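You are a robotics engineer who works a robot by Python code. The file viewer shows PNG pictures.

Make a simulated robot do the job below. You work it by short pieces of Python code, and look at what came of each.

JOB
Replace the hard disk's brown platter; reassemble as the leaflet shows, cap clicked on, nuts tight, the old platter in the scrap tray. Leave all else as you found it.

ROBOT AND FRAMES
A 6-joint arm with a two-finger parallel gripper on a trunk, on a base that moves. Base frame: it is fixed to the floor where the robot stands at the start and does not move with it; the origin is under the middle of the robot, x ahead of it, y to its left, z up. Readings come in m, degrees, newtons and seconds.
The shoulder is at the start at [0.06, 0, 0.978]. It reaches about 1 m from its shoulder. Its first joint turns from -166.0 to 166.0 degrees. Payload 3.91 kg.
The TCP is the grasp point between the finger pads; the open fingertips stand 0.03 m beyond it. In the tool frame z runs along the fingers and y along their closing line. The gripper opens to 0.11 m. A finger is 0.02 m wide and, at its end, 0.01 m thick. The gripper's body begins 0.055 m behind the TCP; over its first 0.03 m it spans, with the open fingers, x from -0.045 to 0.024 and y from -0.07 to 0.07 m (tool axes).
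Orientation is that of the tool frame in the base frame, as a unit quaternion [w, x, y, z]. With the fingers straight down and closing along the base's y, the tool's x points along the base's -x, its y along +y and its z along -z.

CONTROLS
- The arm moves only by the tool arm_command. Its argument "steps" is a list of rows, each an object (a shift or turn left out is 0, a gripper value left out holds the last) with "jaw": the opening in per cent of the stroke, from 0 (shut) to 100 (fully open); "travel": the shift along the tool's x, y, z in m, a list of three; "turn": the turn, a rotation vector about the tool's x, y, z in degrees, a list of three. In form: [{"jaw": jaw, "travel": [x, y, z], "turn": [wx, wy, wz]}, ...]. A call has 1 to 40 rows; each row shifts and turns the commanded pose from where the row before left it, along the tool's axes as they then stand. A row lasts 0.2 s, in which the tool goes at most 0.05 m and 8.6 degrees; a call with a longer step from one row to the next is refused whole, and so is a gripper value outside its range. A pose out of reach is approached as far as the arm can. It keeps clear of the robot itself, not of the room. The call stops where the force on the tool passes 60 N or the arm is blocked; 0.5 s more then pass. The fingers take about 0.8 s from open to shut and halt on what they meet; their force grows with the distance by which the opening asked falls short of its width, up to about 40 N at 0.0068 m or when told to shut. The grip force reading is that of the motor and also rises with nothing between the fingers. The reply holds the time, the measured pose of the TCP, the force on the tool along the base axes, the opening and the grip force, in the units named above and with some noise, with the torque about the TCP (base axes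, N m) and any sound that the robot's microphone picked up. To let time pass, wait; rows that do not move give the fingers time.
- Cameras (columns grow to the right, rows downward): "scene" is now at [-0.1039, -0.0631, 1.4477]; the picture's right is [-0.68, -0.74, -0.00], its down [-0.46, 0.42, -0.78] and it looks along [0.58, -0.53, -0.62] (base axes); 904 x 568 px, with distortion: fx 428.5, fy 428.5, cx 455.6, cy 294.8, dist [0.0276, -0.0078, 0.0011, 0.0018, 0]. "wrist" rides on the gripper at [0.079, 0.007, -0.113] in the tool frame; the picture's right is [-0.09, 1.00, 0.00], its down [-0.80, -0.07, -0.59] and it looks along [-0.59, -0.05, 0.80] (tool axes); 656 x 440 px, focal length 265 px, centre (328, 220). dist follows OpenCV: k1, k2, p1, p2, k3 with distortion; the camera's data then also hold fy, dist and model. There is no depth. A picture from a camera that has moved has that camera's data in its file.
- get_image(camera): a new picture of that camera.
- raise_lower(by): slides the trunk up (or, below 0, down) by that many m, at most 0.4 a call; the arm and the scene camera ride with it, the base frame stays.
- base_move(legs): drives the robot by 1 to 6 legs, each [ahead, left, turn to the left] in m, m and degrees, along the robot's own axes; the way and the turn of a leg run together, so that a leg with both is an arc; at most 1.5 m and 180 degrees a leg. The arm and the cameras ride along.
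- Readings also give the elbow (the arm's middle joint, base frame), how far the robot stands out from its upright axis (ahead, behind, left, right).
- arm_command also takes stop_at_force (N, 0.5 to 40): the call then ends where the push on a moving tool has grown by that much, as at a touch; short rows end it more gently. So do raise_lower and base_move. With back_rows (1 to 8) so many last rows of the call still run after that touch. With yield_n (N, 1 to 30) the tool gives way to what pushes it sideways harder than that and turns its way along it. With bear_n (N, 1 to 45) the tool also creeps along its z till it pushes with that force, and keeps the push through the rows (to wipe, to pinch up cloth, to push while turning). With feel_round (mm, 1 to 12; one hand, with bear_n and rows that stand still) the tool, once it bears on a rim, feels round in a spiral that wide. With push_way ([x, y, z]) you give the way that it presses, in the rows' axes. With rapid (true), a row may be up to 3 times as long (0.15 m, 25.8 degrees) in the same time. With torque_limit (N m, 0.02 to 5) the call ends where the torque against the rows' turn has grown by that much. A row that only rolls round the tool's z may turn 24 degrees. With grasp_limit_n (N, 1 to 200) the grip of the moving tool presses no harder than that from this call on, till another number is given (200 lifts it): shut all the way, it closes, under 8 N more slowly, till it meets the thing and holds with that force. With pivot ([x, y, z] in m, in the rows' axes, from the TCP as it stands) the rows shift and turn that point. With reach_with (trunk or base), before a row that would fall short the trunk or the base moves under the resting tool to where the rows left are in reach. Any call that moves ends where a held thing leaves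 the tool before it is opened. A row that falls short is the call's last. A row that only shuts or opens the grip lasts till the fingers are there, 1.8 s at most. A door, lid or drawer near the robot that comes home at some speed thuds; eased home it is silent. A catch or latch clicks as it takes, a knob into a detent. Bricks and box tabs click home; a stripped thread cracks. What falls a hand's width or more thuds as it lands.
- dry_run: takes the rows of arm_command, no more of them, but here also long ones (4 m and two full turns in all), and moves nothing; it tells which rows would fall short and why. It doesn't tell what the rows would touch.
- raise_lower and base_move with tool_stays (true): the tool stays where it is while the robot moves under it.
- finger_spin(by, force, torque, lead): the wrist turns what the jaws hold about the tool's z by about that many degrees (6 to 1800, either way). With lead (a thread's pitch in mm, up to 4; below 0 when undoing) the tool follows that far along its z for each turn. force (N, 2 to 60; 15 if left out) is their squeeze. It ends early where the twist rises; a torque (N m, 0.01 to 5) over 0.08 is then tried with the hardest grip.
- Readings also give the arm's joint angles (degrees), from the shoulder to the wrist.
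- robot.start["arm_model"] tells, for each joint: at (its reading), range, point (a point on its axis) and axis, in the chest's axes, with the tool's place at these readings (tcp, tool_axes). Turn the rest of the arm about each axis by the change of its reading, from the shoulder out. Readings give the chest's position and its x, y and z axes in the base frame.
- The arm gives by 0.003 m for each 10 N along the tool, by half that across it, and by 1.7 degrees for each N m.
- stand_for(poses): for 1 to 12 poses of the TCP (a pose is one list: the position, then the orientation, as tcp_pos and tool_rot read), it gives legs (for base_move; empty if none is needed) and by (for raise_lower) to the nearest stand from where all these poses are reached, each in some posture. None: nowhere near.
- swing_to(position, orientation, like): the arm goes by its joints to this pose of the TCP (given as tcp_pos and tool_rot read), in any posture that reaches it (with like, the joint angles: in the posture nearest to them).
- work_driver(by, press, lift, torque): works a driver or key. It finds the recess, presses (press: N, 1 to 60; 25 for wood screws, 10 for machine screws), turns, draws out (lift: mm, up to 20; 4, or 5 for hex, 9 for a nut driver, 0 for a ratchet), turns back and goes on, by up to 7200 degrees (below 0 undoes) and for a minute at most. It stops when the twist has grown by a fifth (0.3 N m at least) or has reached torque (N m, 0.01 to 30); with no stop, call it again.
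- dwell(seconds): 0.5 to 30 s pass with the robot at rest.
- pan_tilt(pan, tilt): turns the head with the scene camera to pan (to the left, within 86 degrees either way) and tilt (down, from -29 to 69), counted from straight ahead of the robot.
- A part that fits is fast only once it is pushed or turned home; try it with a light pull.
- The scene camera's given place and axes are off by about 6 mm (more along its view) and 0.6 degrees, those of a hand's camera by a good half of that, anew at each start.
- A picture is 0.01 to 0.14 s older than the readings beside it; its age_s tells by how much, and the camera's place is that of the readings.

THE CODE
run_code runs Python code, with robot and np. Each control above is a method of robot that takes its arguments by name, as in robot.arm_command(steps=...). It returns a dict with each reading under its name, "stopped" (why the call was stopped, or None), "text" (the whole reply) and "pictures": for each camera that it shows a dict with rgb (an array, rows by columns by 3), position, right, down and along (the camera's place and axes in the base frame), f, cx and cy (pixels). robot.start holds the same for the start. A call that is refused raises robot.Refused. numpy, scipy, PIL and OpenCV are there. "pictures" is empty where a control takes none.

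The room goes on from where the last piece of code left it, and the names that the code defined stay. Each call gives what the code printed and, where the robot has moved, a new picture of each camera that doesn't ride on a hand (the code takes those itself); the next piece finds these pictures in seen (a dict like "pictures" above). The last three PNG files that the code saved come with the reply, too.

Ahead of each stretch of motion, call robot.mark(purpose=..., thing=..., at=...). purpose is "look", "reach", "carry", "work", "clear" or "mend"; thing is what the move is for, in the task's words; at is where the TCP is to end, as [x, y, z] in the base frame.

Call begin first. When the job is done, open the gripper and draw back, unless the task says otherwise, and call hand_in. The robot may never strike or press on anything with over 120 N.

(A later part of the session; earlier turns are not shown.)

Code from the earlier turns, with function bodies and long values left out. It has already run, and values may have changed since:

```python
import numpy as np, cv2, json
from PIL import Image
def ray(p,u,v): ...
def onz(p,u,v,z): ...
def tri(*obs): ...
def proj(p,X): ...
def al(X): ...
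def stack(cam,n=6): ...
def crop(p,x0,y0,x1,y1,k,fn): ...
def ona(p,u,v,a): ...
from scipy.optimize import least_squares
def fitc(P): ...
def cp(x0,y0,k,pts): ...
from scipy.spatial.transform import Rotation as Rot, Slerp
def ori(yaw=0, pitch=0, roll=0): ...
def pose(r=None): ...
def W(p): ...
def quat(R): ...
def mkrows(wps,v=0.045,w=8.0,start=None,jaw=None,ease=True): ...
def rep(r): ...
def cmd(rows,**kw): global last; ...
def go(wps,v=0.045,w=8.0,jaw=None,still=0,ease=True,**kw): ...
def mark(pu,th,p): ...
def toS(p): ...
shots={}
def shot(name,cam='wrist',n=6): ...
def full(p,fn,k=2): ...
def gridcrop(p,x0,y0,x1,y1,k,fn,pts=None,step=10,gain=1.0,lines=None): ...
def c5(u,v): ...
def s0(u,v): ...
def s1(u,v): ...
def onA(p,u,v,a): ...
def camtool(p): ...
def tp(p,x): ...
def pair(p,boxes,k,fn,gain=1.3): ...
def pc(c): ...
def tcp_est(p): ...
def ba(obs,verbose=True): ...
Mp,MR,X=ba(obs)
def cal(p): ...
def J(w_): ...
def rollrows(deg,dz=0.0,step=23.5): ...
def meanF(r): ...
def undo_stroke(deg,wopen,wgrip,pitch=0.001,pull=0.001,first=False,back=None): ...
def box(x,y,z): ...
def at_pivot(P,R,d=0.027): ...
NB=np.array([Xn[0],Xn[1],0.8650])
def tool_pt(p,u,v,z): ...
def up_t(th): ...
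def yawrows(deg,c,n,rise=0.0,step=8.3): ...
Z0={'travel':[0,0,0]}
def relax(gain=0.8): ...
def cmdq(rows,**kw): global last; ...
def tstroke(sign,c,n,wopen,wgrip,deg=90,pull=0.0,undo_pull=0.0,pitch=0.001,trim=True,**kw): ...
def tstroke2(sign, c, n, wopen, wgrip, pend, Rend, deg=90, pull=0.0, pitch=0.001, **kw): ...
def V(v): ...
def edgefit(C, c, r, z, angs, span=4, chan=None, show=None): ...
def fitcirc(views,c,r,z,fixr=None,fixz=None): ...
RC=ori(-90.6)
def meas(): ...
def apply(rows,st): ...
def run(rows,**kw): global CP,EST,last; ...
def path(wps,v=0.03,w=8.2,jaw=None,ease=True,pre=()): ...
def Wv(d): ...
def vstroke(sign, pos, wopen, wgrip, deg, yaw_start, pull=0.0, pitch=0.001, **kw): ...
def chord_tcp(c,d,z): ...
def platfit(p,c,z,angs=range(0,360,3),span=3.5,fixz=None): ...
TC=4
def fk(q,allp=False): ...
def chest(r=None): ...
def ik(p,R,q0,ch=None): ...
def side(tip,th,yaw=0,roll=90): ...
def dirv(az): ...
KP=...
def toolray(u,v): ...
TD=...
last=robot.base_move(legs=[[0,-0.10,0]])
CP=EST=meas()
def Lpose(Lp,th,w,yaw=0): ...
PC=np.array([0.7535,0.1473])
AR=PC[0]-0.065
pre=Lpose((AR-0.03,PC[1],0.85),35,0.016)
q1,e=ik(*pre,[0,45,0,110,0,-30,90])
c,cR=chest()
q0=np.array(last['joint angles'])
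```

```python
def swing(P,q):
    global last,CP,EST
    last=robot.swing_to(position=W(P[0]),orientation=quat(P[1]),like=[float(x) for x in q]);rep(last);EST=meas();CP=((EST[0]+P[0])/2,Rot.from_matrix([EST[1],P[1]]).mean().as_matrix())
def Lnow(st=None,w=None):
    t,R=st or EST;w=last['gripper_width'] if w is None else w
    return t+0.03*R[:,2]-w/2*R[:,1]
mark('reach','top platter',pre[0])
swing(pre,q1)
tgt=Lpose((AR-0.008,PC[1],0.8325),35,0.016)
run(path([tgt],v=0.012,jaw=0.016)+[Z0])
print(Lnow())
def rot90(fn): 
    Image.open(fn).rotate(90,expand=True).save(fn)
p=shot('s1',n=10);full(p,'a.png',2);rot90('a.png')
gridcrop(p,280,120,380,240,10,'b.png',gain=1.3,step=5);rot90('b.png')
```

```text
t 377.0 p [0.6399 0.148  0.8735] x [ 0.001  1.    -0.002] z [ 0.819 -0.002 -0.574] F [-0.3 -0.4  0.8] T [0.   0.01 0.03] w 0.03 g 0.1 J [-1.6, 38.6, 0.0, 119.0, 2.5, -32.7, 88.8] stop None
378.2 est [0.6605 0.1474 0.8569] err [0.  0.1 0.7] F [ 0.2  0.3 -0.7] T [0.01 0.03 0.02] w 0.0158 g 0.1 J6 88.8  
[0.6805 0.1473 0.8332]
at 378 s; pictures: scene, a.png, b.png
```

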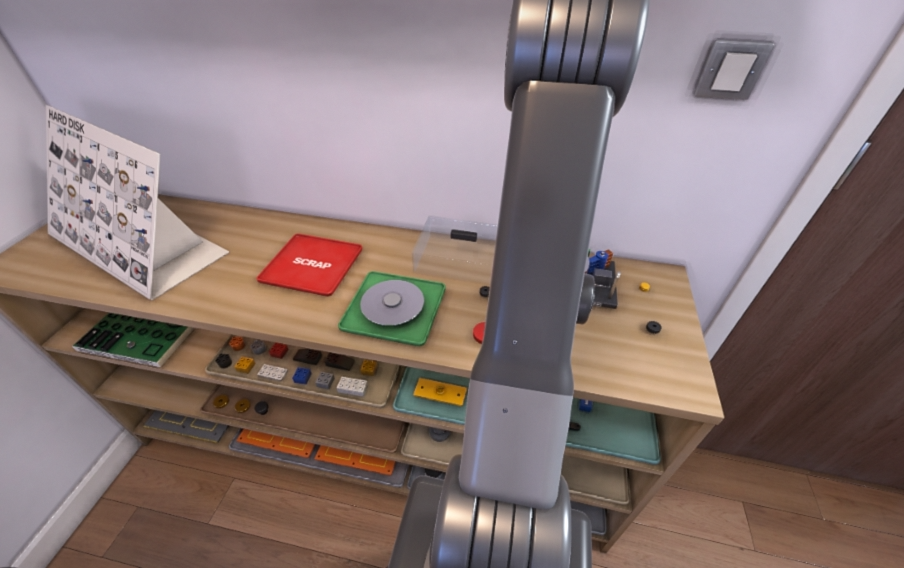

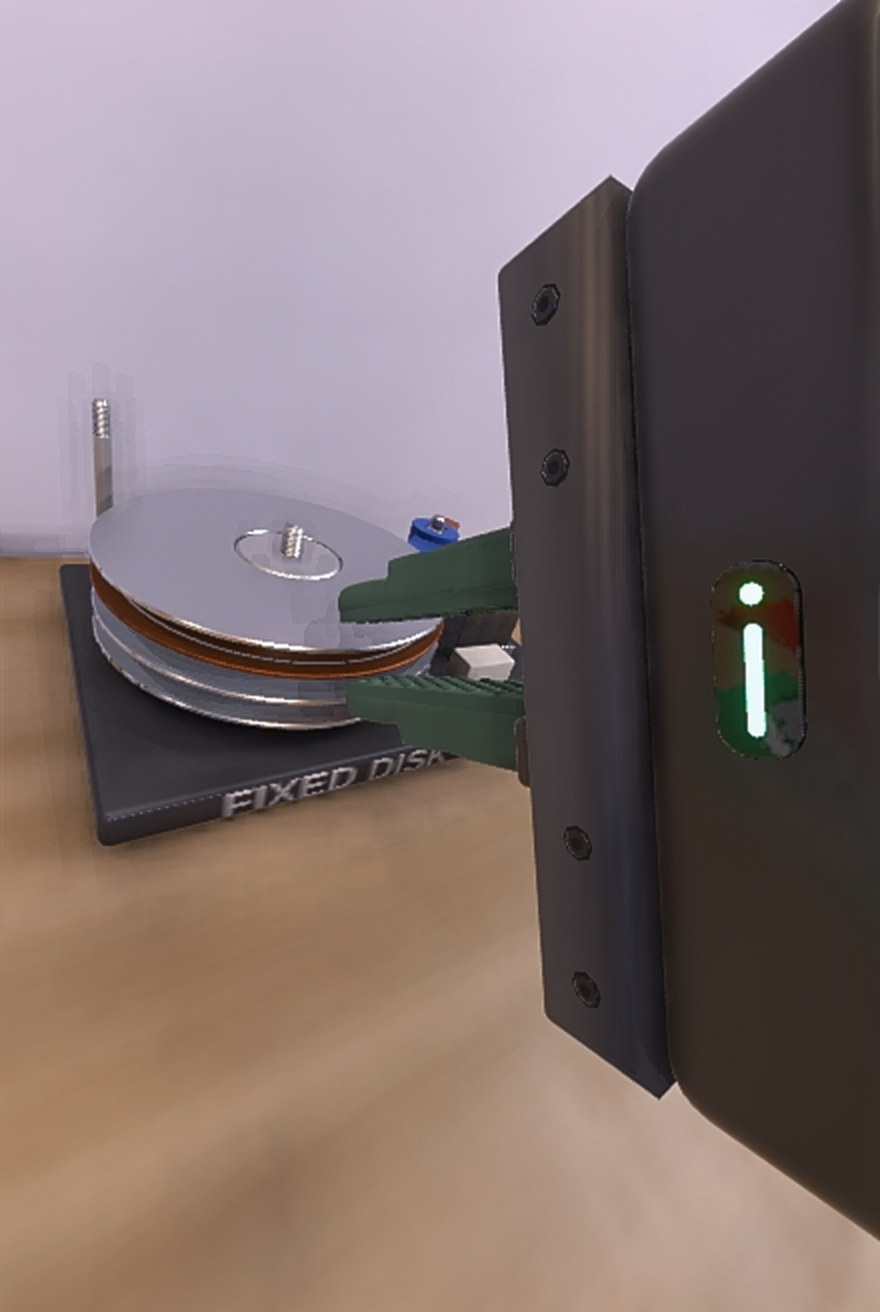

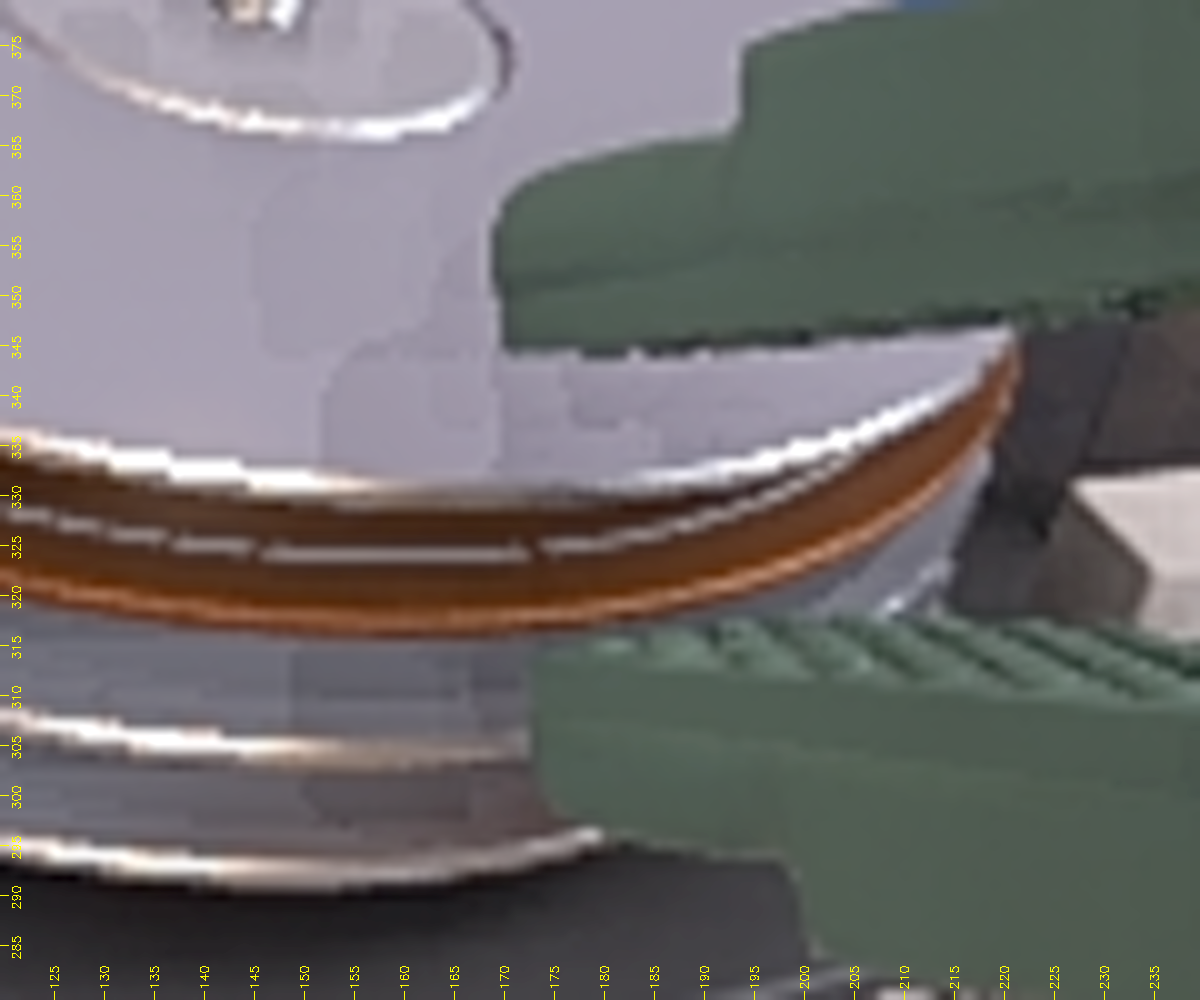

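```python
def circ(c,r,z=None,n=np.array([0,0,1.]),step=3):
    c=np.array([c[0],c[1],c[2] if z is None else z]);e1=np.array([1.,0,0]);e1-=n*(e1@n);e1/=np.linalg.norm(e1);e2=np.cross(n,e1)
    return np.array([c+r*(np.cos(t)*e1+np.sin(t)*e2) for t in np.radians(np.arange(0,360,step))])
def sideview(p,fn,pts=None,box=(270,30,420,250),k=6,gain=1.3):
    gridcrop(p,*box,k,fn,pts=None if pts is None else proj(cal(p),pts),gain=gain,step=10);rot90(fn)
def stackfit(p,c,ztop,show=True):
    # far half of the top face's outline, and the lower outline of the top platter's near half
    C=cal(p);az=np.degrees(np.arctan2(C['position'][1]-c[1],C['position'][0]-c[0]))
    pf=edgefit(C,c,0.065,ztop,np.arange(az+75,az+215,3)-0 if False else np.arange(az-200,az-70,3),span=2.5)
    pn=edgefit(C,c,0.065,ztop-0.002,np.arange(az-60,az+55,3),span=1.6)
    def f(x):
        r1=[np.linalg.norm(onz(C,u,v,x[2])[:2]-x[:2])-0.065 for u,v in pf];r2=[np.linalg.norm(onz(C,u,v,x[2]-0.002)[:2]-x[:2])-0.065 for u,v in pn]
        return np.r_[r1,r2]*1000
    s_=least_squares(f,[c[0],c[1],ztop],loss='cauchy',f_scale=0.4,x_scale=0.001)
    print('stack',s_.x,len(pf),len(pn),np.median(abs(s_.fun)).round(2));return s_.x
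x=stackfit(shots['s1'],PC,0.836);x=stackfit(shots['s1'],x[:2],x[2])
sideview(shots['s1'],'a.png',np.vstack([circ(x,0.065,x[2]-d) for d in(0,0.002,0.010,0.012)]+[[Lnow()+EST[1][:,0]*s_ for s_ in np.linspace(-.01,.01,11)]]))
print(Lnow()-[x[0]-0.065,x[1],x[2]-0.002])
```

```text
stack [0.7497 0.1484 0.8386] 35 27 0.59
stack [0.7495 0.1485 0.8387] 39 27 0.51
[-0.0039 -0.0012 -0.0035]
at 378 s; pictures: a.png
```

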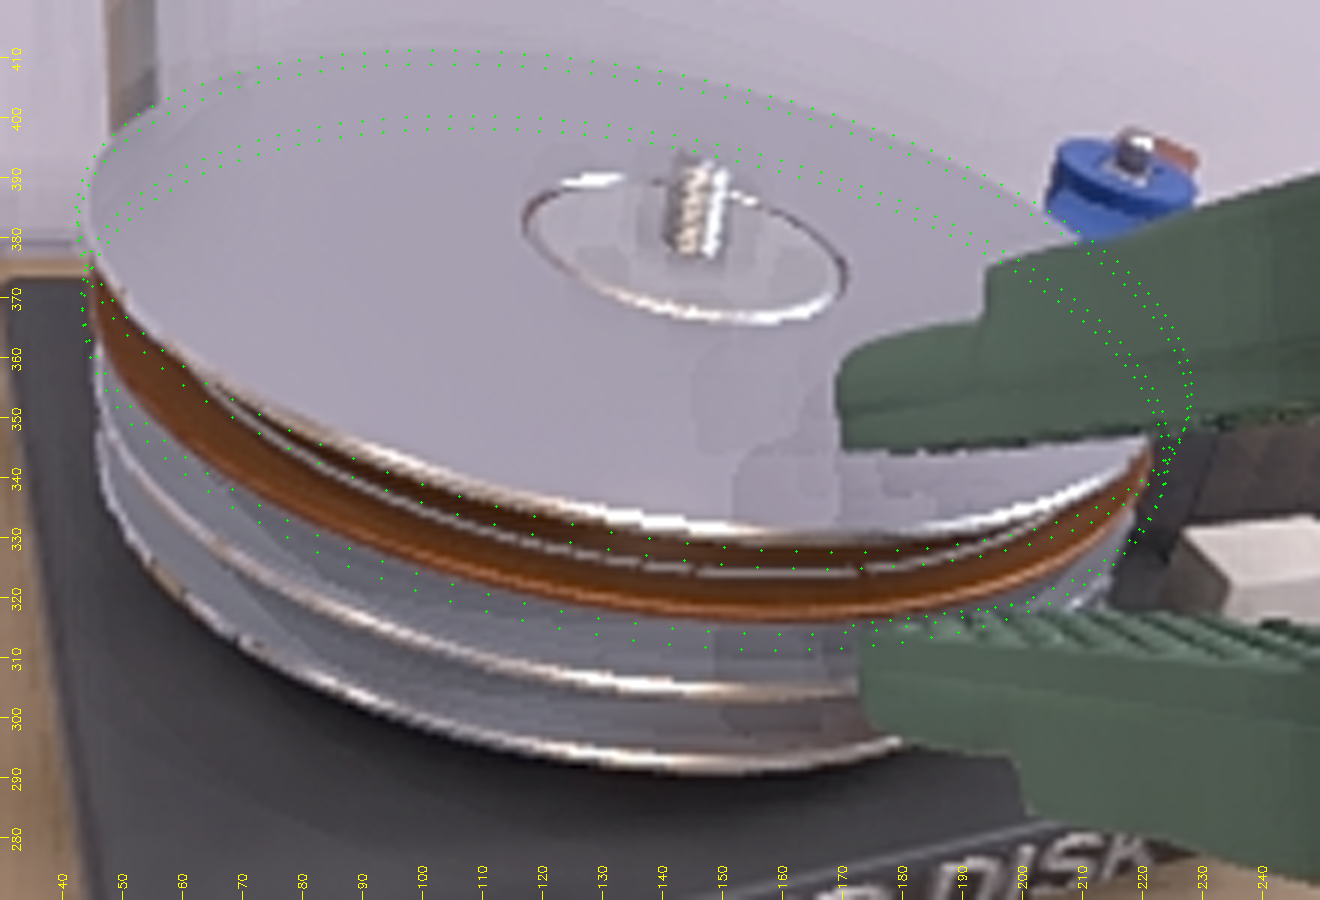

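```python
def curvefit(C,groups,x0,model):
    def f(x):
        res=[]
        for key,pts in groups.items():
            q=proj(C,model(x,key))
            for uv in pts:
                d=q-np.array(uv);i=np.argmin((d**2).sum(1));t_=q[(i+1)%len(q)]-q[i-1];t_/=np.linalg.norm(t_)
                res.append(d[i,0]*t_[1]-d[i,1]*t_[0])
        return np.array(res)
    s_=least_squares(f,x0,loss='soft_l1',f_scale=0.4,x_scale=0.001,diff_step=1e-5);return s_.x,s_.fun.round(1)
G={(0.065,0.002):[(329,165),(334,125),(333.2,200),(339.5,215),(385,44.7)],(0.065,0.012):[(316,160),(319.2,125),(322,200),(370,45.3),(344,221.5)],(0.065,0.022):[(302.7,160),(305.8,125)],(0.065,0.032):[(290.7,150)],(0.065,0):[(410.3,105),(389,195)],(0.0203,0):[(383,116.3),(374,170.8),(365.6,155)]}
x,e=curvefit(cal(shots['s1']),G,[*PC,0.836],lambda x,k:circ(x,k[0],x[2]-k[1],step=0.5));print(x,e)
sideview(shots['s1'],'a.png',np.vstack([circ(x,0.065,x[2]-d) for d in(0,0.002,0.010,0.012)]+[[Lnow()+EST[1][:,0]*s_ for s_ in np.linspace(-.01,.01,11)]]))
print(Lnow()-[x[0]-0.065,x[1],x[2]-0.002])
```

```text
[0.7558 0.1469 0.8369] [-0.3 -1.  -0.3  0.2  0.  -0.4 -0.4  0.2  0.1  1.   0.7 -0.3  0.8 -1.4
 -0.5  0.5 -0.1  1. ]
[-0.0103  0.0005 -0.0017]
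at 378 s; pictures: a.png
```

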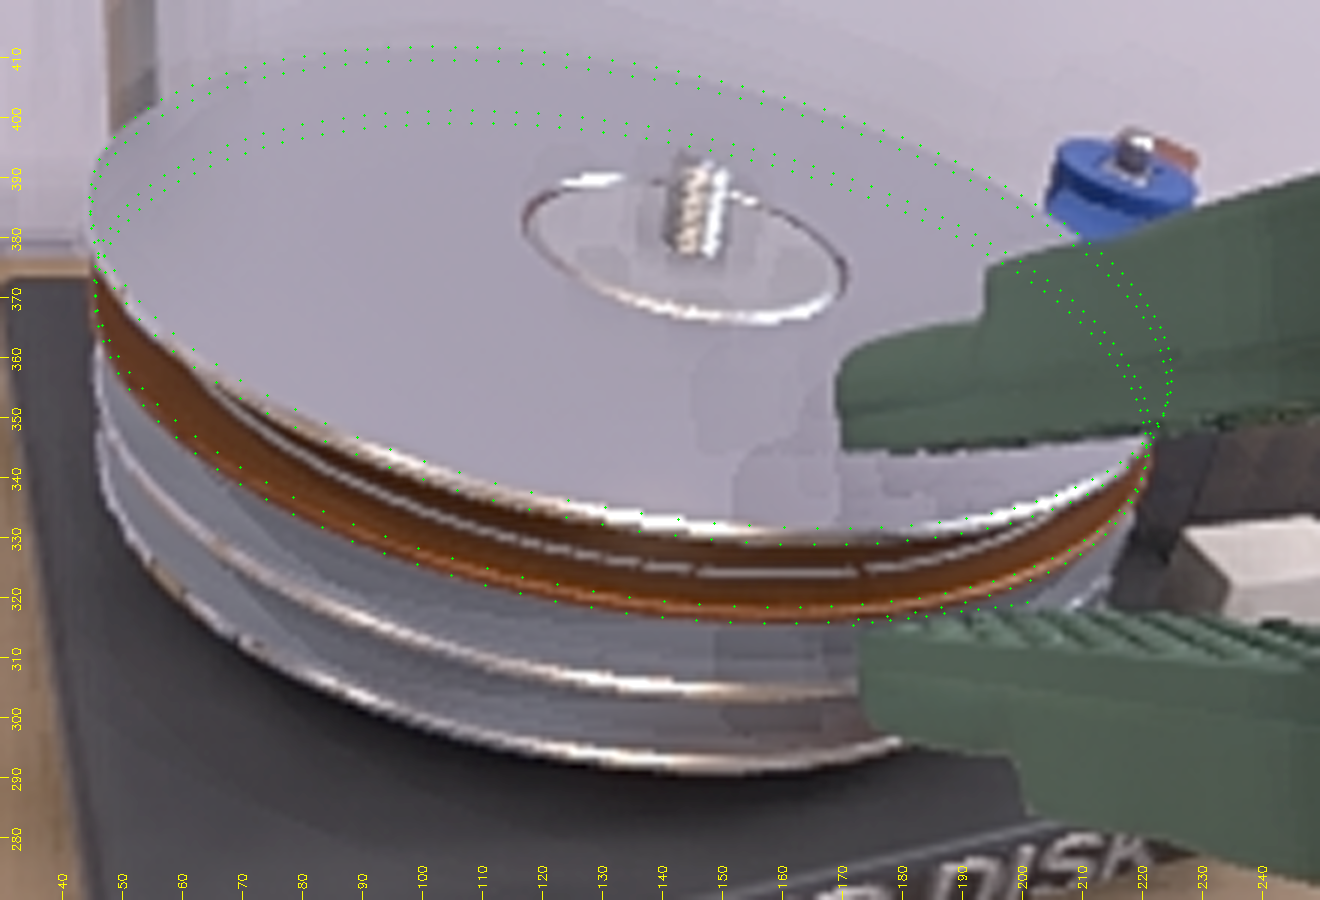

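```python
mark('reach','top platter',EST[0]+[0.012,0,-0.001])
rows=[Wv((0.003,0,-0.001)),Wv((0.003,0,0)),Wv((0.002,0,0))]+[Wv((0.001,0,0))]*7+[Wv((-0.0002,0,0))]
run(rows,stop_at_force=1.5,back_rows=1);print(Lnow())
p=shot('s2',n=10)
sideview(p,'a.png',np.vstack([circ(PC,0.065,0.8362-d) for d in(0,0.002,0.010,0.012)]))
sideview(p,'b.png',box=(285,140,365,230),k=13)
```

```text
380.7 est [0.6714 0.1472 0.8556] err [-3.9 -0.2  0.1] F [-0.6 -0.1 -0.4] T [-0.    0.01  0.  ] w 0.0158 g 0.1 J6 88.8  ['a touch in row 9; it went on from row 11']
[0.6914 0.1471 0.8319]
at 381 s; pictures: scene, a.png, b.png
```

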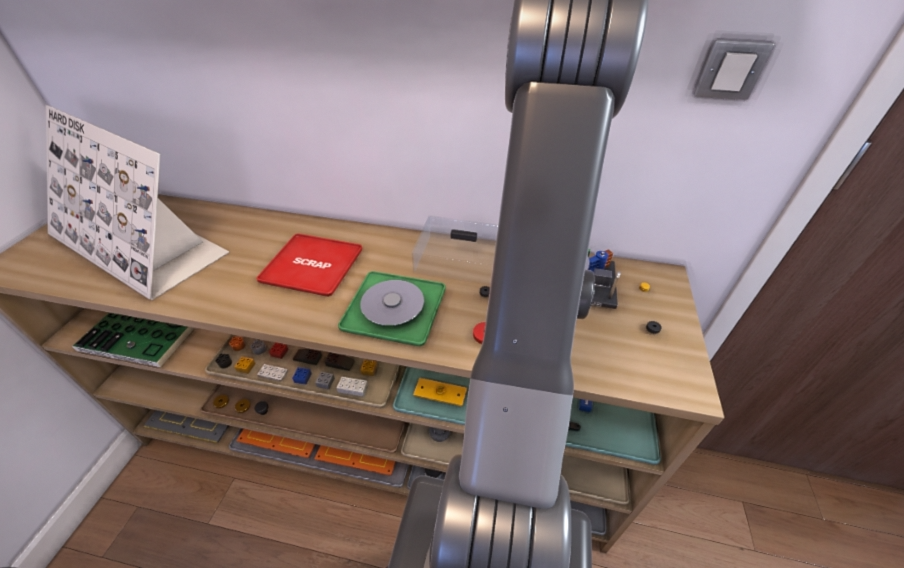

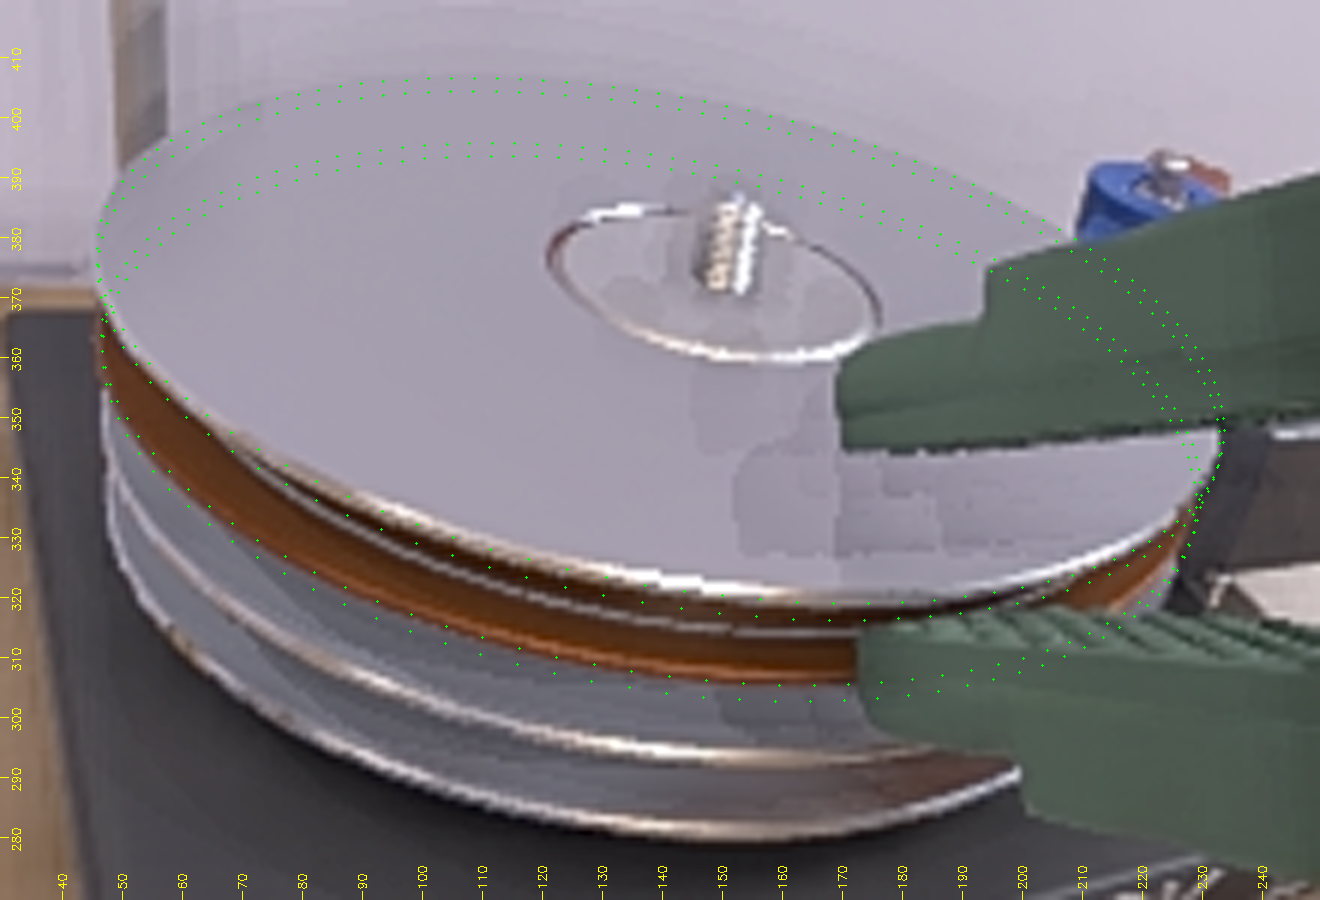

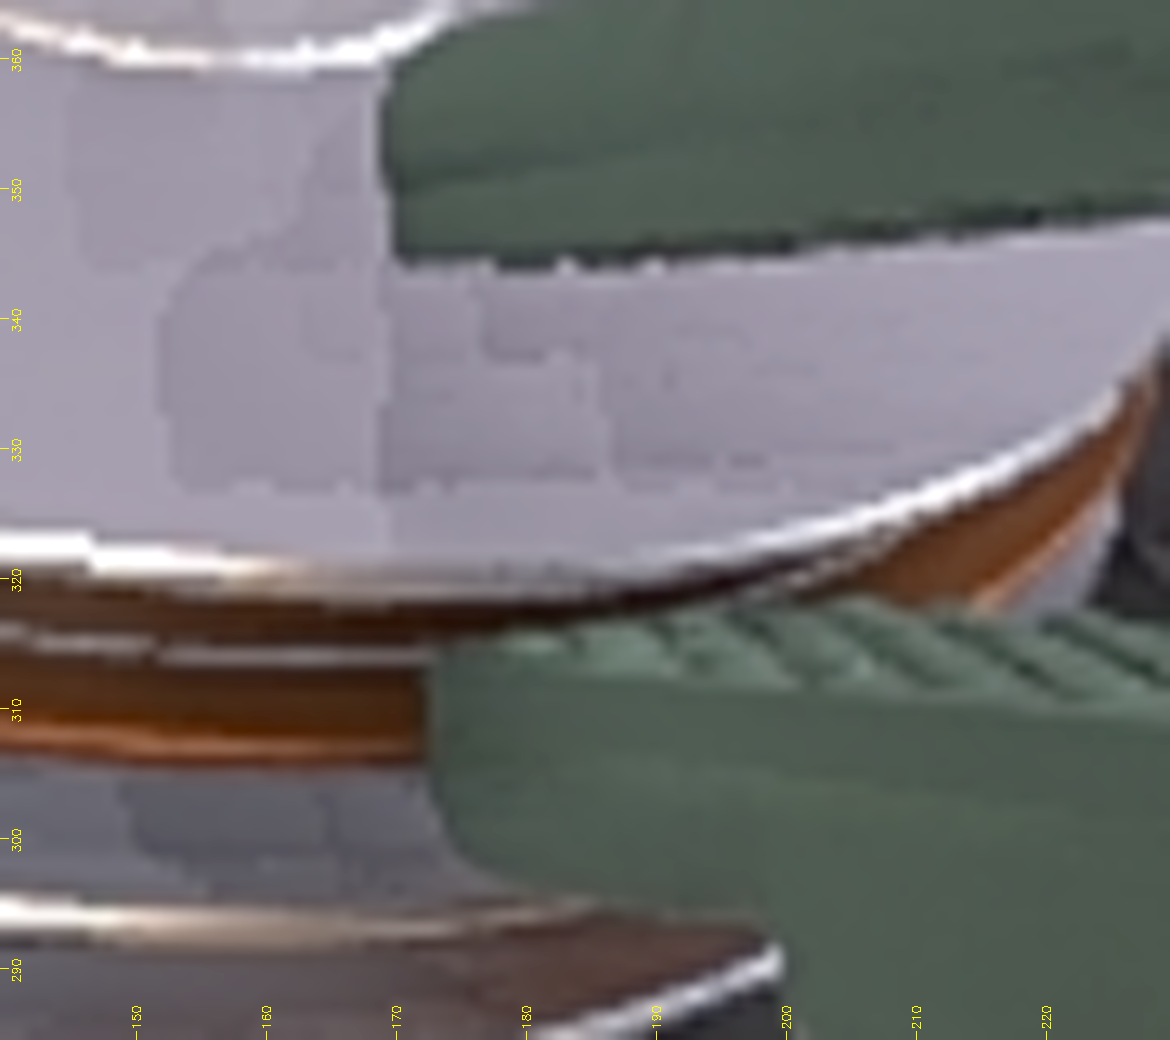

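```python
mark('work','top platter',EST[0]+[0.003,0,0.004])
run([V((0,0.0015,-0.0002)),V((0,0.0015,0)),V((0,0.0015,0)),V((0,0.001,0)),Z0,Z0],stop_at_force=4);print(Lnow())
p=shot('s3',n=8)
sideview(p,'a.png')
```

```text
382.1 est [0.6743 0.1481 0.8608] err [-0.1  0.9  0.6] F [0.2 0.1 0. ] T [-0.03  0.02  0.01] w 0.0158 g 0.1 J6 88.7  
[0.6943 0.148  0.8371]
at 382 s; pictures: scene, a.png
```

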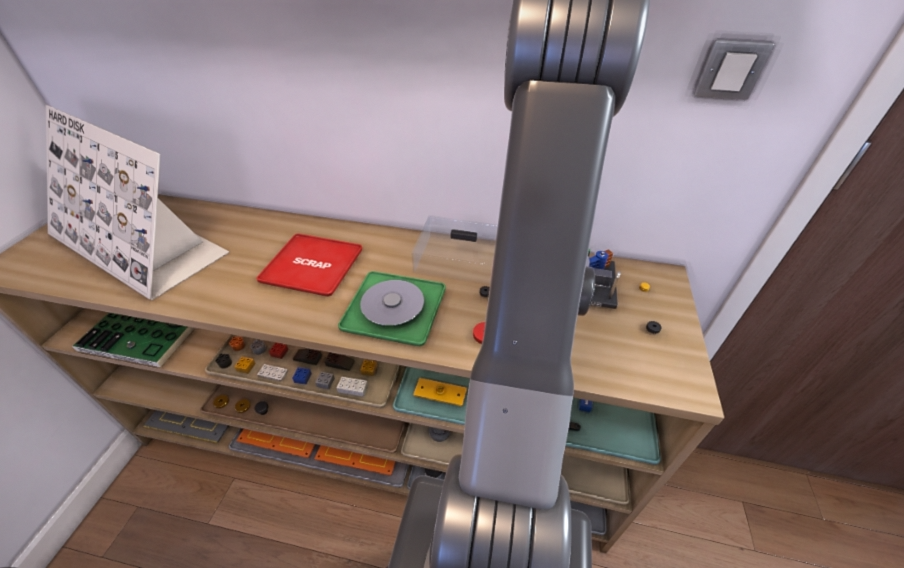

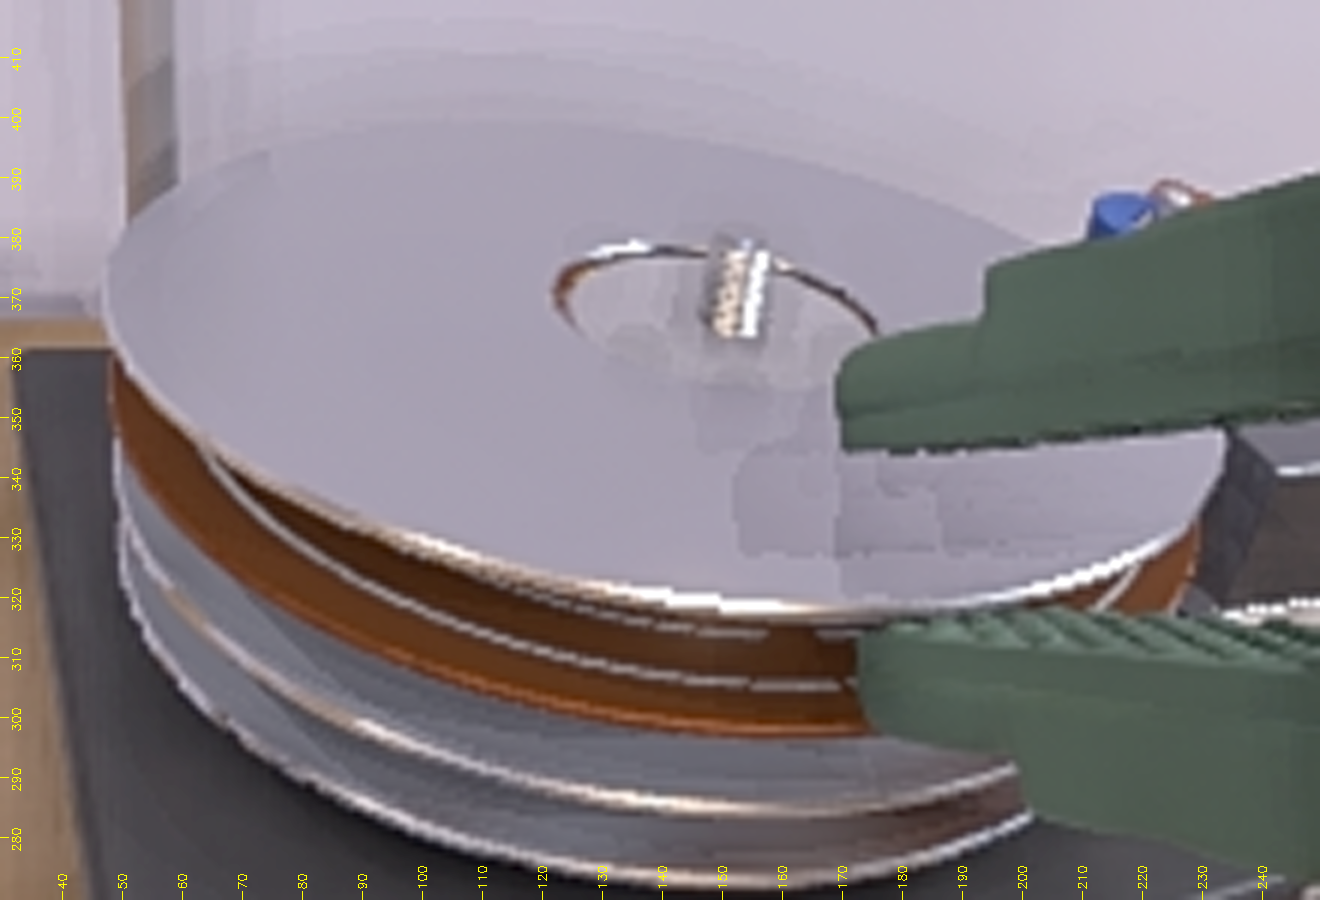

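```python
mark('reach','top platter',Lpose((0.7015,PC[1],0.8405),4,0.016)[0])
wps=[Lpose((0.6943+(0.7015-0.6943)*s_,PC[1],0.8371+0.0034*min(1,s_*1.2)),35-31*s_,0.016) for s_ in np.linspace(0.125,1,8)]
run(path(wps,v=0.006,w=4.5)+[Z0,Z0],stop_at_force=4);print(Lnow())
p=shot('s4',n=8)
sideview(p,'a.png',box=(260,20,400,260),k=6)
```

```text
384.5 est [0.6722 0.147  0.8507] err [ 0.  -0.3  0.2] F [ 0.4 -0.5 -0.4] T [ 0.03 -0.01 -0.04] w 0.0158 g 0.1 J6 90.1  
[0.7015 0.147  0.8406]
at 385 s; pictures: scene, a.png
```

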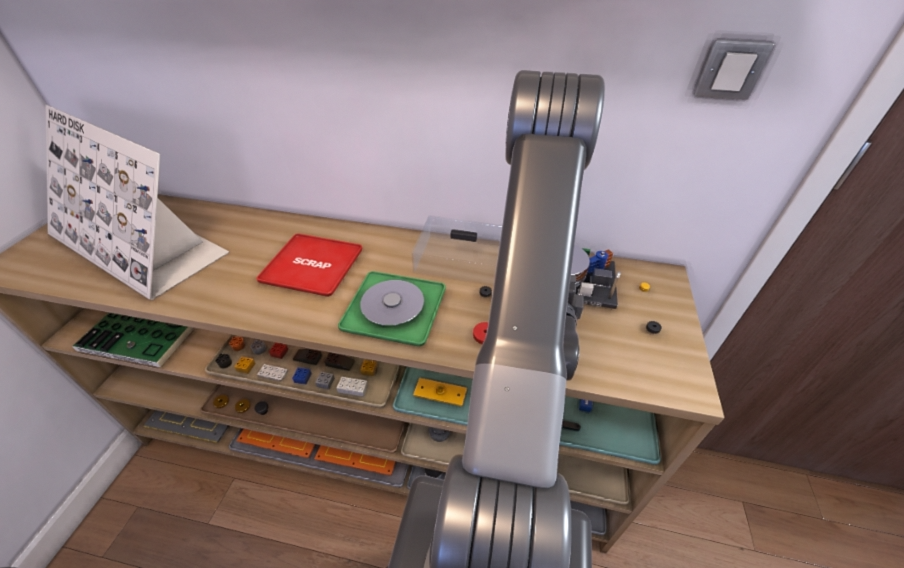

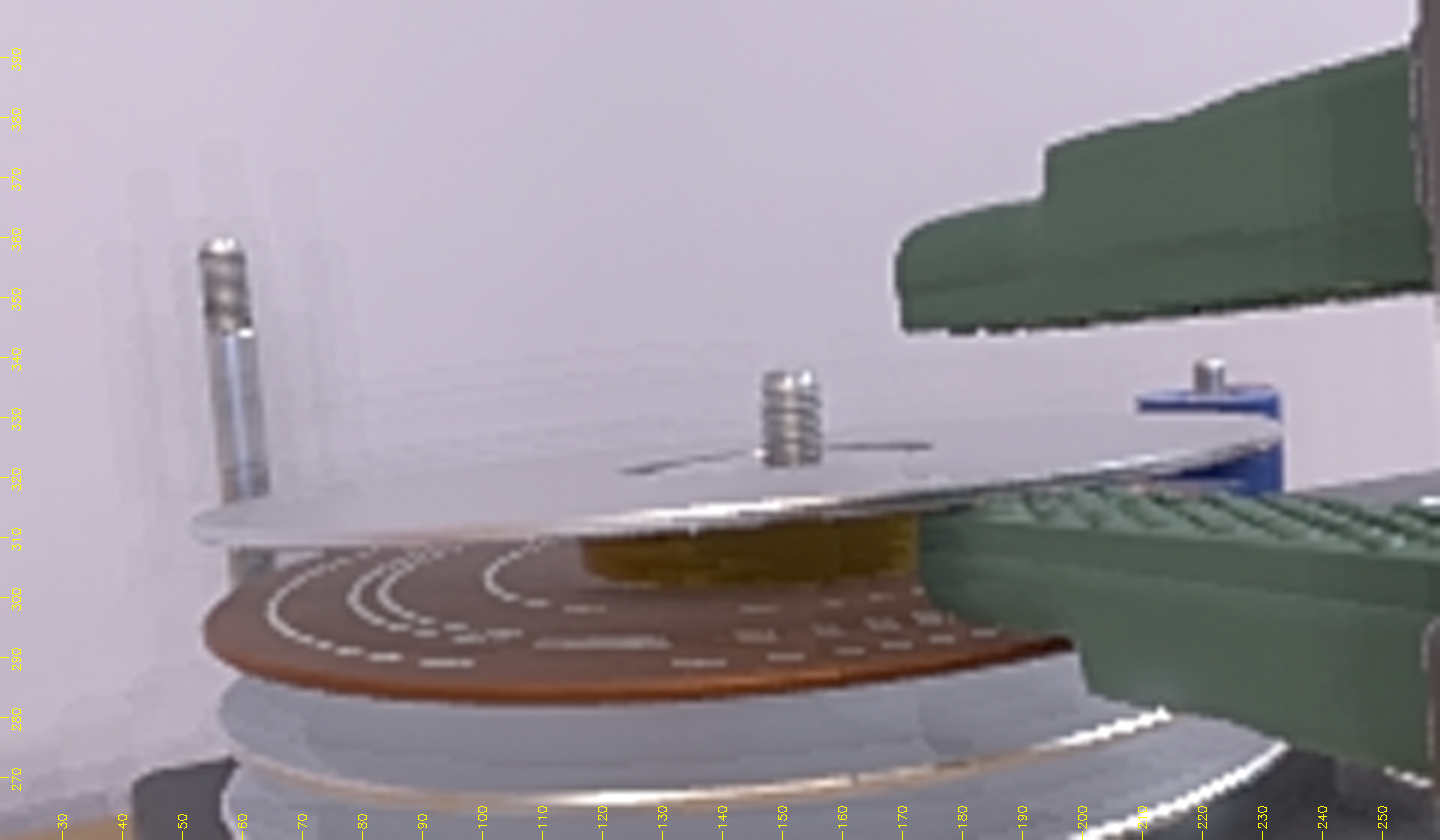

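```python
mark('carry','top platter',(0.69,0.34,0.864))
run([{'jaw':J(0.010)},V((0,-0.002,0)),{'jaw':J(0.005),'travel':[0,-0.0015,0]},{'jaw':0.0},Z0,Z0])
p=shot('s5',n=8);sideview(p,'a.png',box=(260,20,400,260),k=6);top0=EST
t=CP[0]
run(path([(t+[0,0,0.004],ori(0,88,90)),(t+[0,0,0.012],ori(0,90,90)),(t+[0,0,0.022],ori(0,90,90))],v=0.005,w=2,ease=False)+[Z0,Z0],stop_at_force=5)
p=shot('s6',n=8);sideview(p,'b.png',box=(230,20,400,260),k=6)
```

```text
386.3 est [0.6725 0.1479 0.8471] err [ 0.6  0.7 -0. ] F [-0.4  0.3 -0.1] T [0.01 0.03 0.  ] w 0.0013 g 39.8 J6 90.3  
388.0 est [0.6716 0.1475 0.8685] err [-0.5  0.  -0.6] F [-0.3  0.1 -0.7] T [-0.05  0.06 -0.01] w 0.0013 g 39.8 J6 90.0
at 388 s; pictures: scene, a.png, b.png
```

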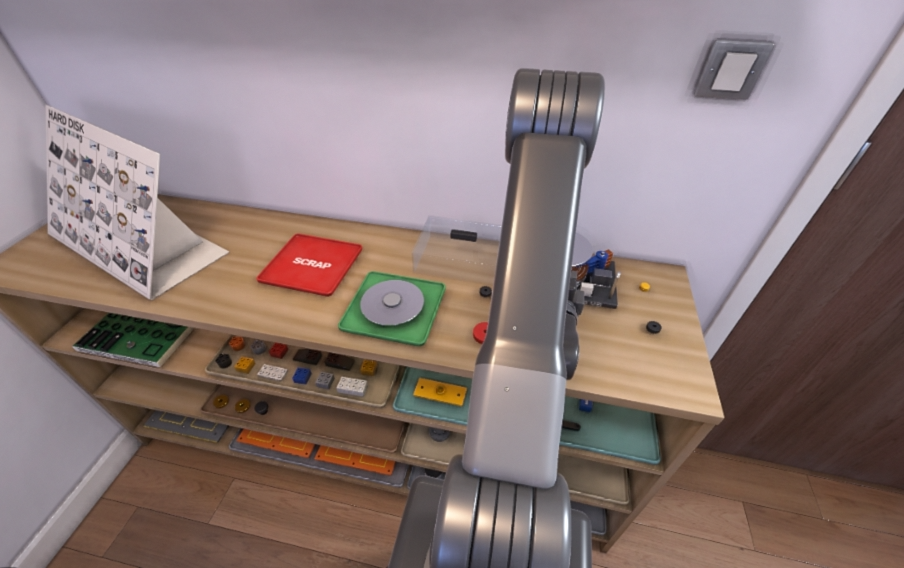

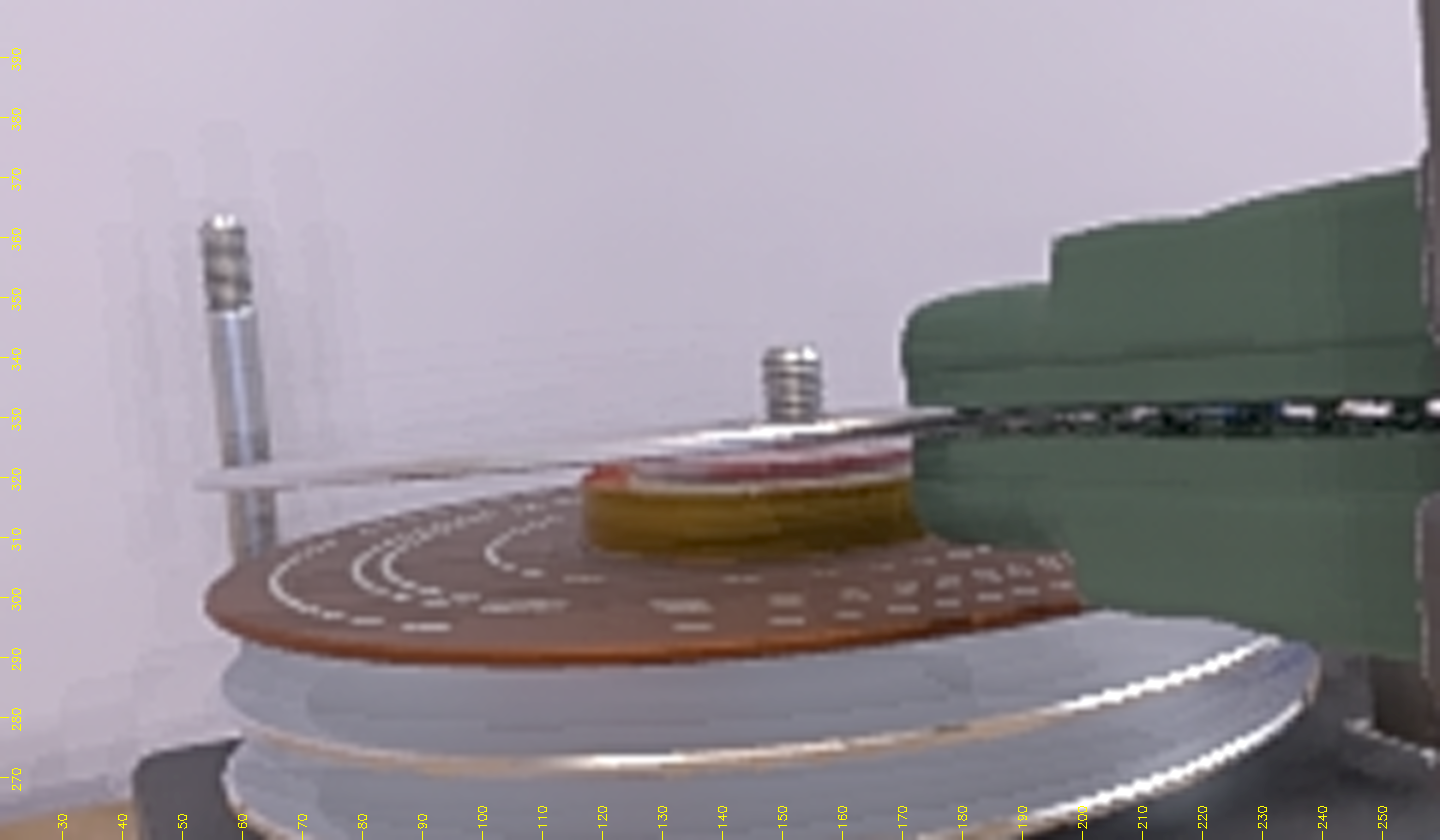

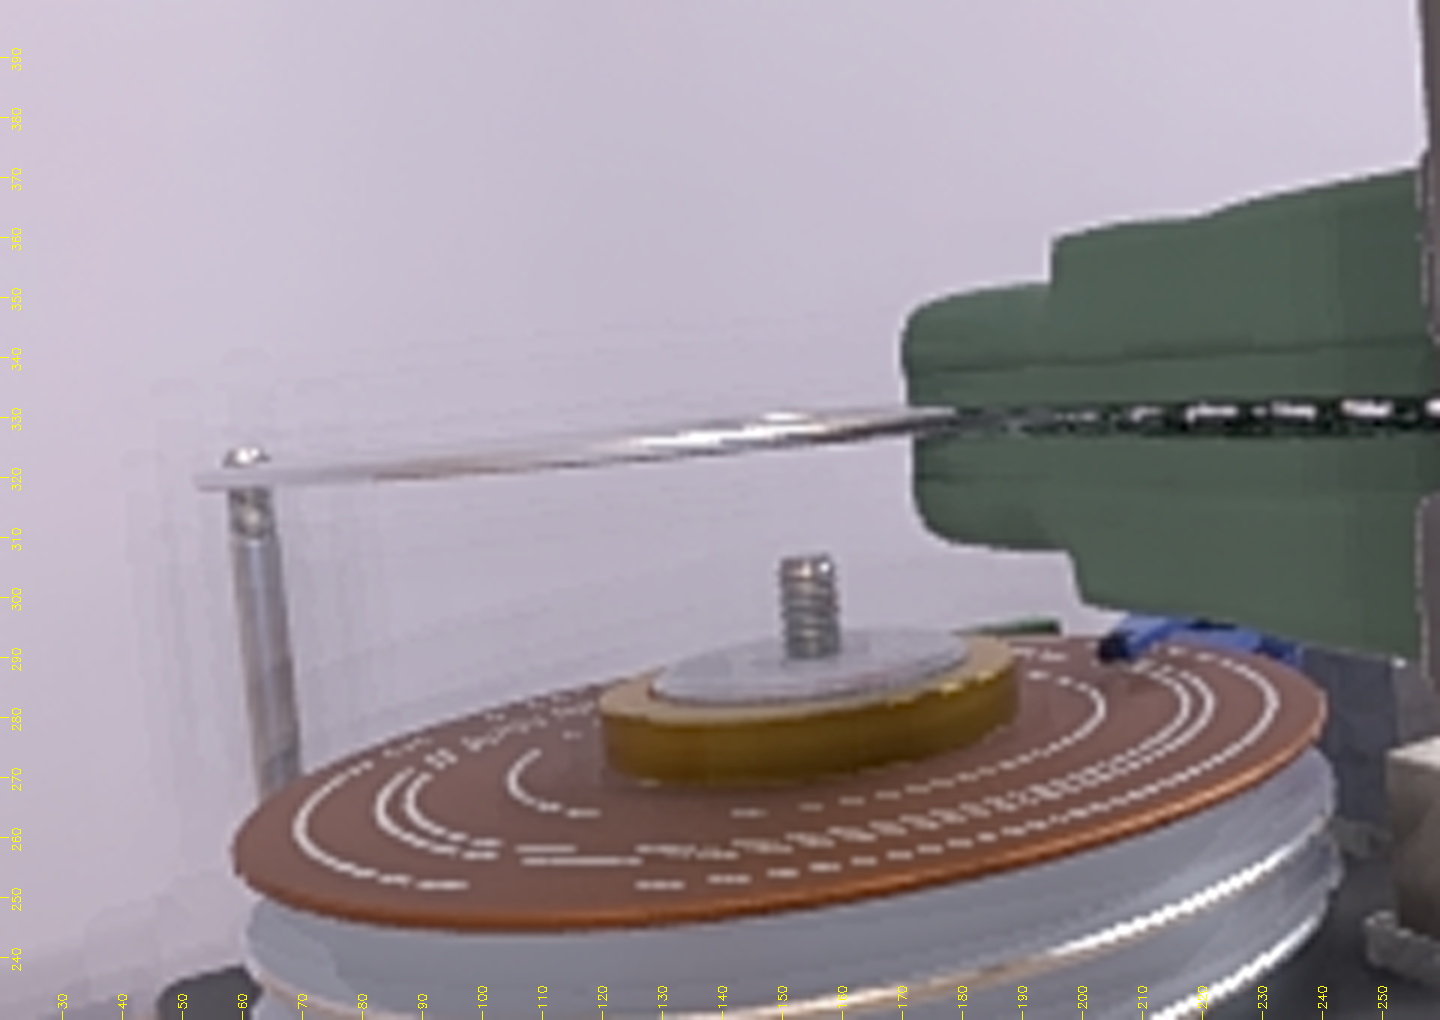

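```python
C5=cal(shots['c5']);zt5=C5['est'][0][2]-0.0175
pair(shots['c5'],[(300,125,360,245)],8,'b.png')
ha=onz(C5,326.7,143.5,zt5);hb=onz(C5,334,233.8,zt5);HH=(ha+hb)/2;print(ha,hb,HH)
def held(c,th=0,yaw=0,d=0.0815,dx=0.0):
    R=ori(yaw,90-th,90);return np.array(c,float)-d*R[:,2]-dx*R[:,0],R
B=held((HH[0],HH[1],0.878),0,15)
mark('carry','top platter',B[0]-[0,0,0.016])
rows=path([held((0.753,0.15,0.892)),held((0.758,0.24,0.90),0,7),held((HH[0],HH[1]-0.01,0.893),0,15),B],v=0.025,w=4)
print(robot.dry_run(steps=rows)['text'])
run(rows+[Z0])
p=shot('s7',n=8);sideview(p,'a.png',box=(200,20,380,260),k=6,pts=circ((HH[0],HH[1],HH[2]),0.03,step=10))
```

```text
[0.7742 0.3895 0.8584] [0.7731 0.3315 0.8584] [0.7737 0.3605 0.8584]
every row is in reach
391.2 est [0.6926 0.3376 0.8777] err [-2.4 -1.8 -0.3] F [-0.2  0.3 -0.2] T [0.01 0.03 0.  ] w 0.0013 g 40.1 J6 88.5
at 391 s; pictures: scene, b.png, a.png
```

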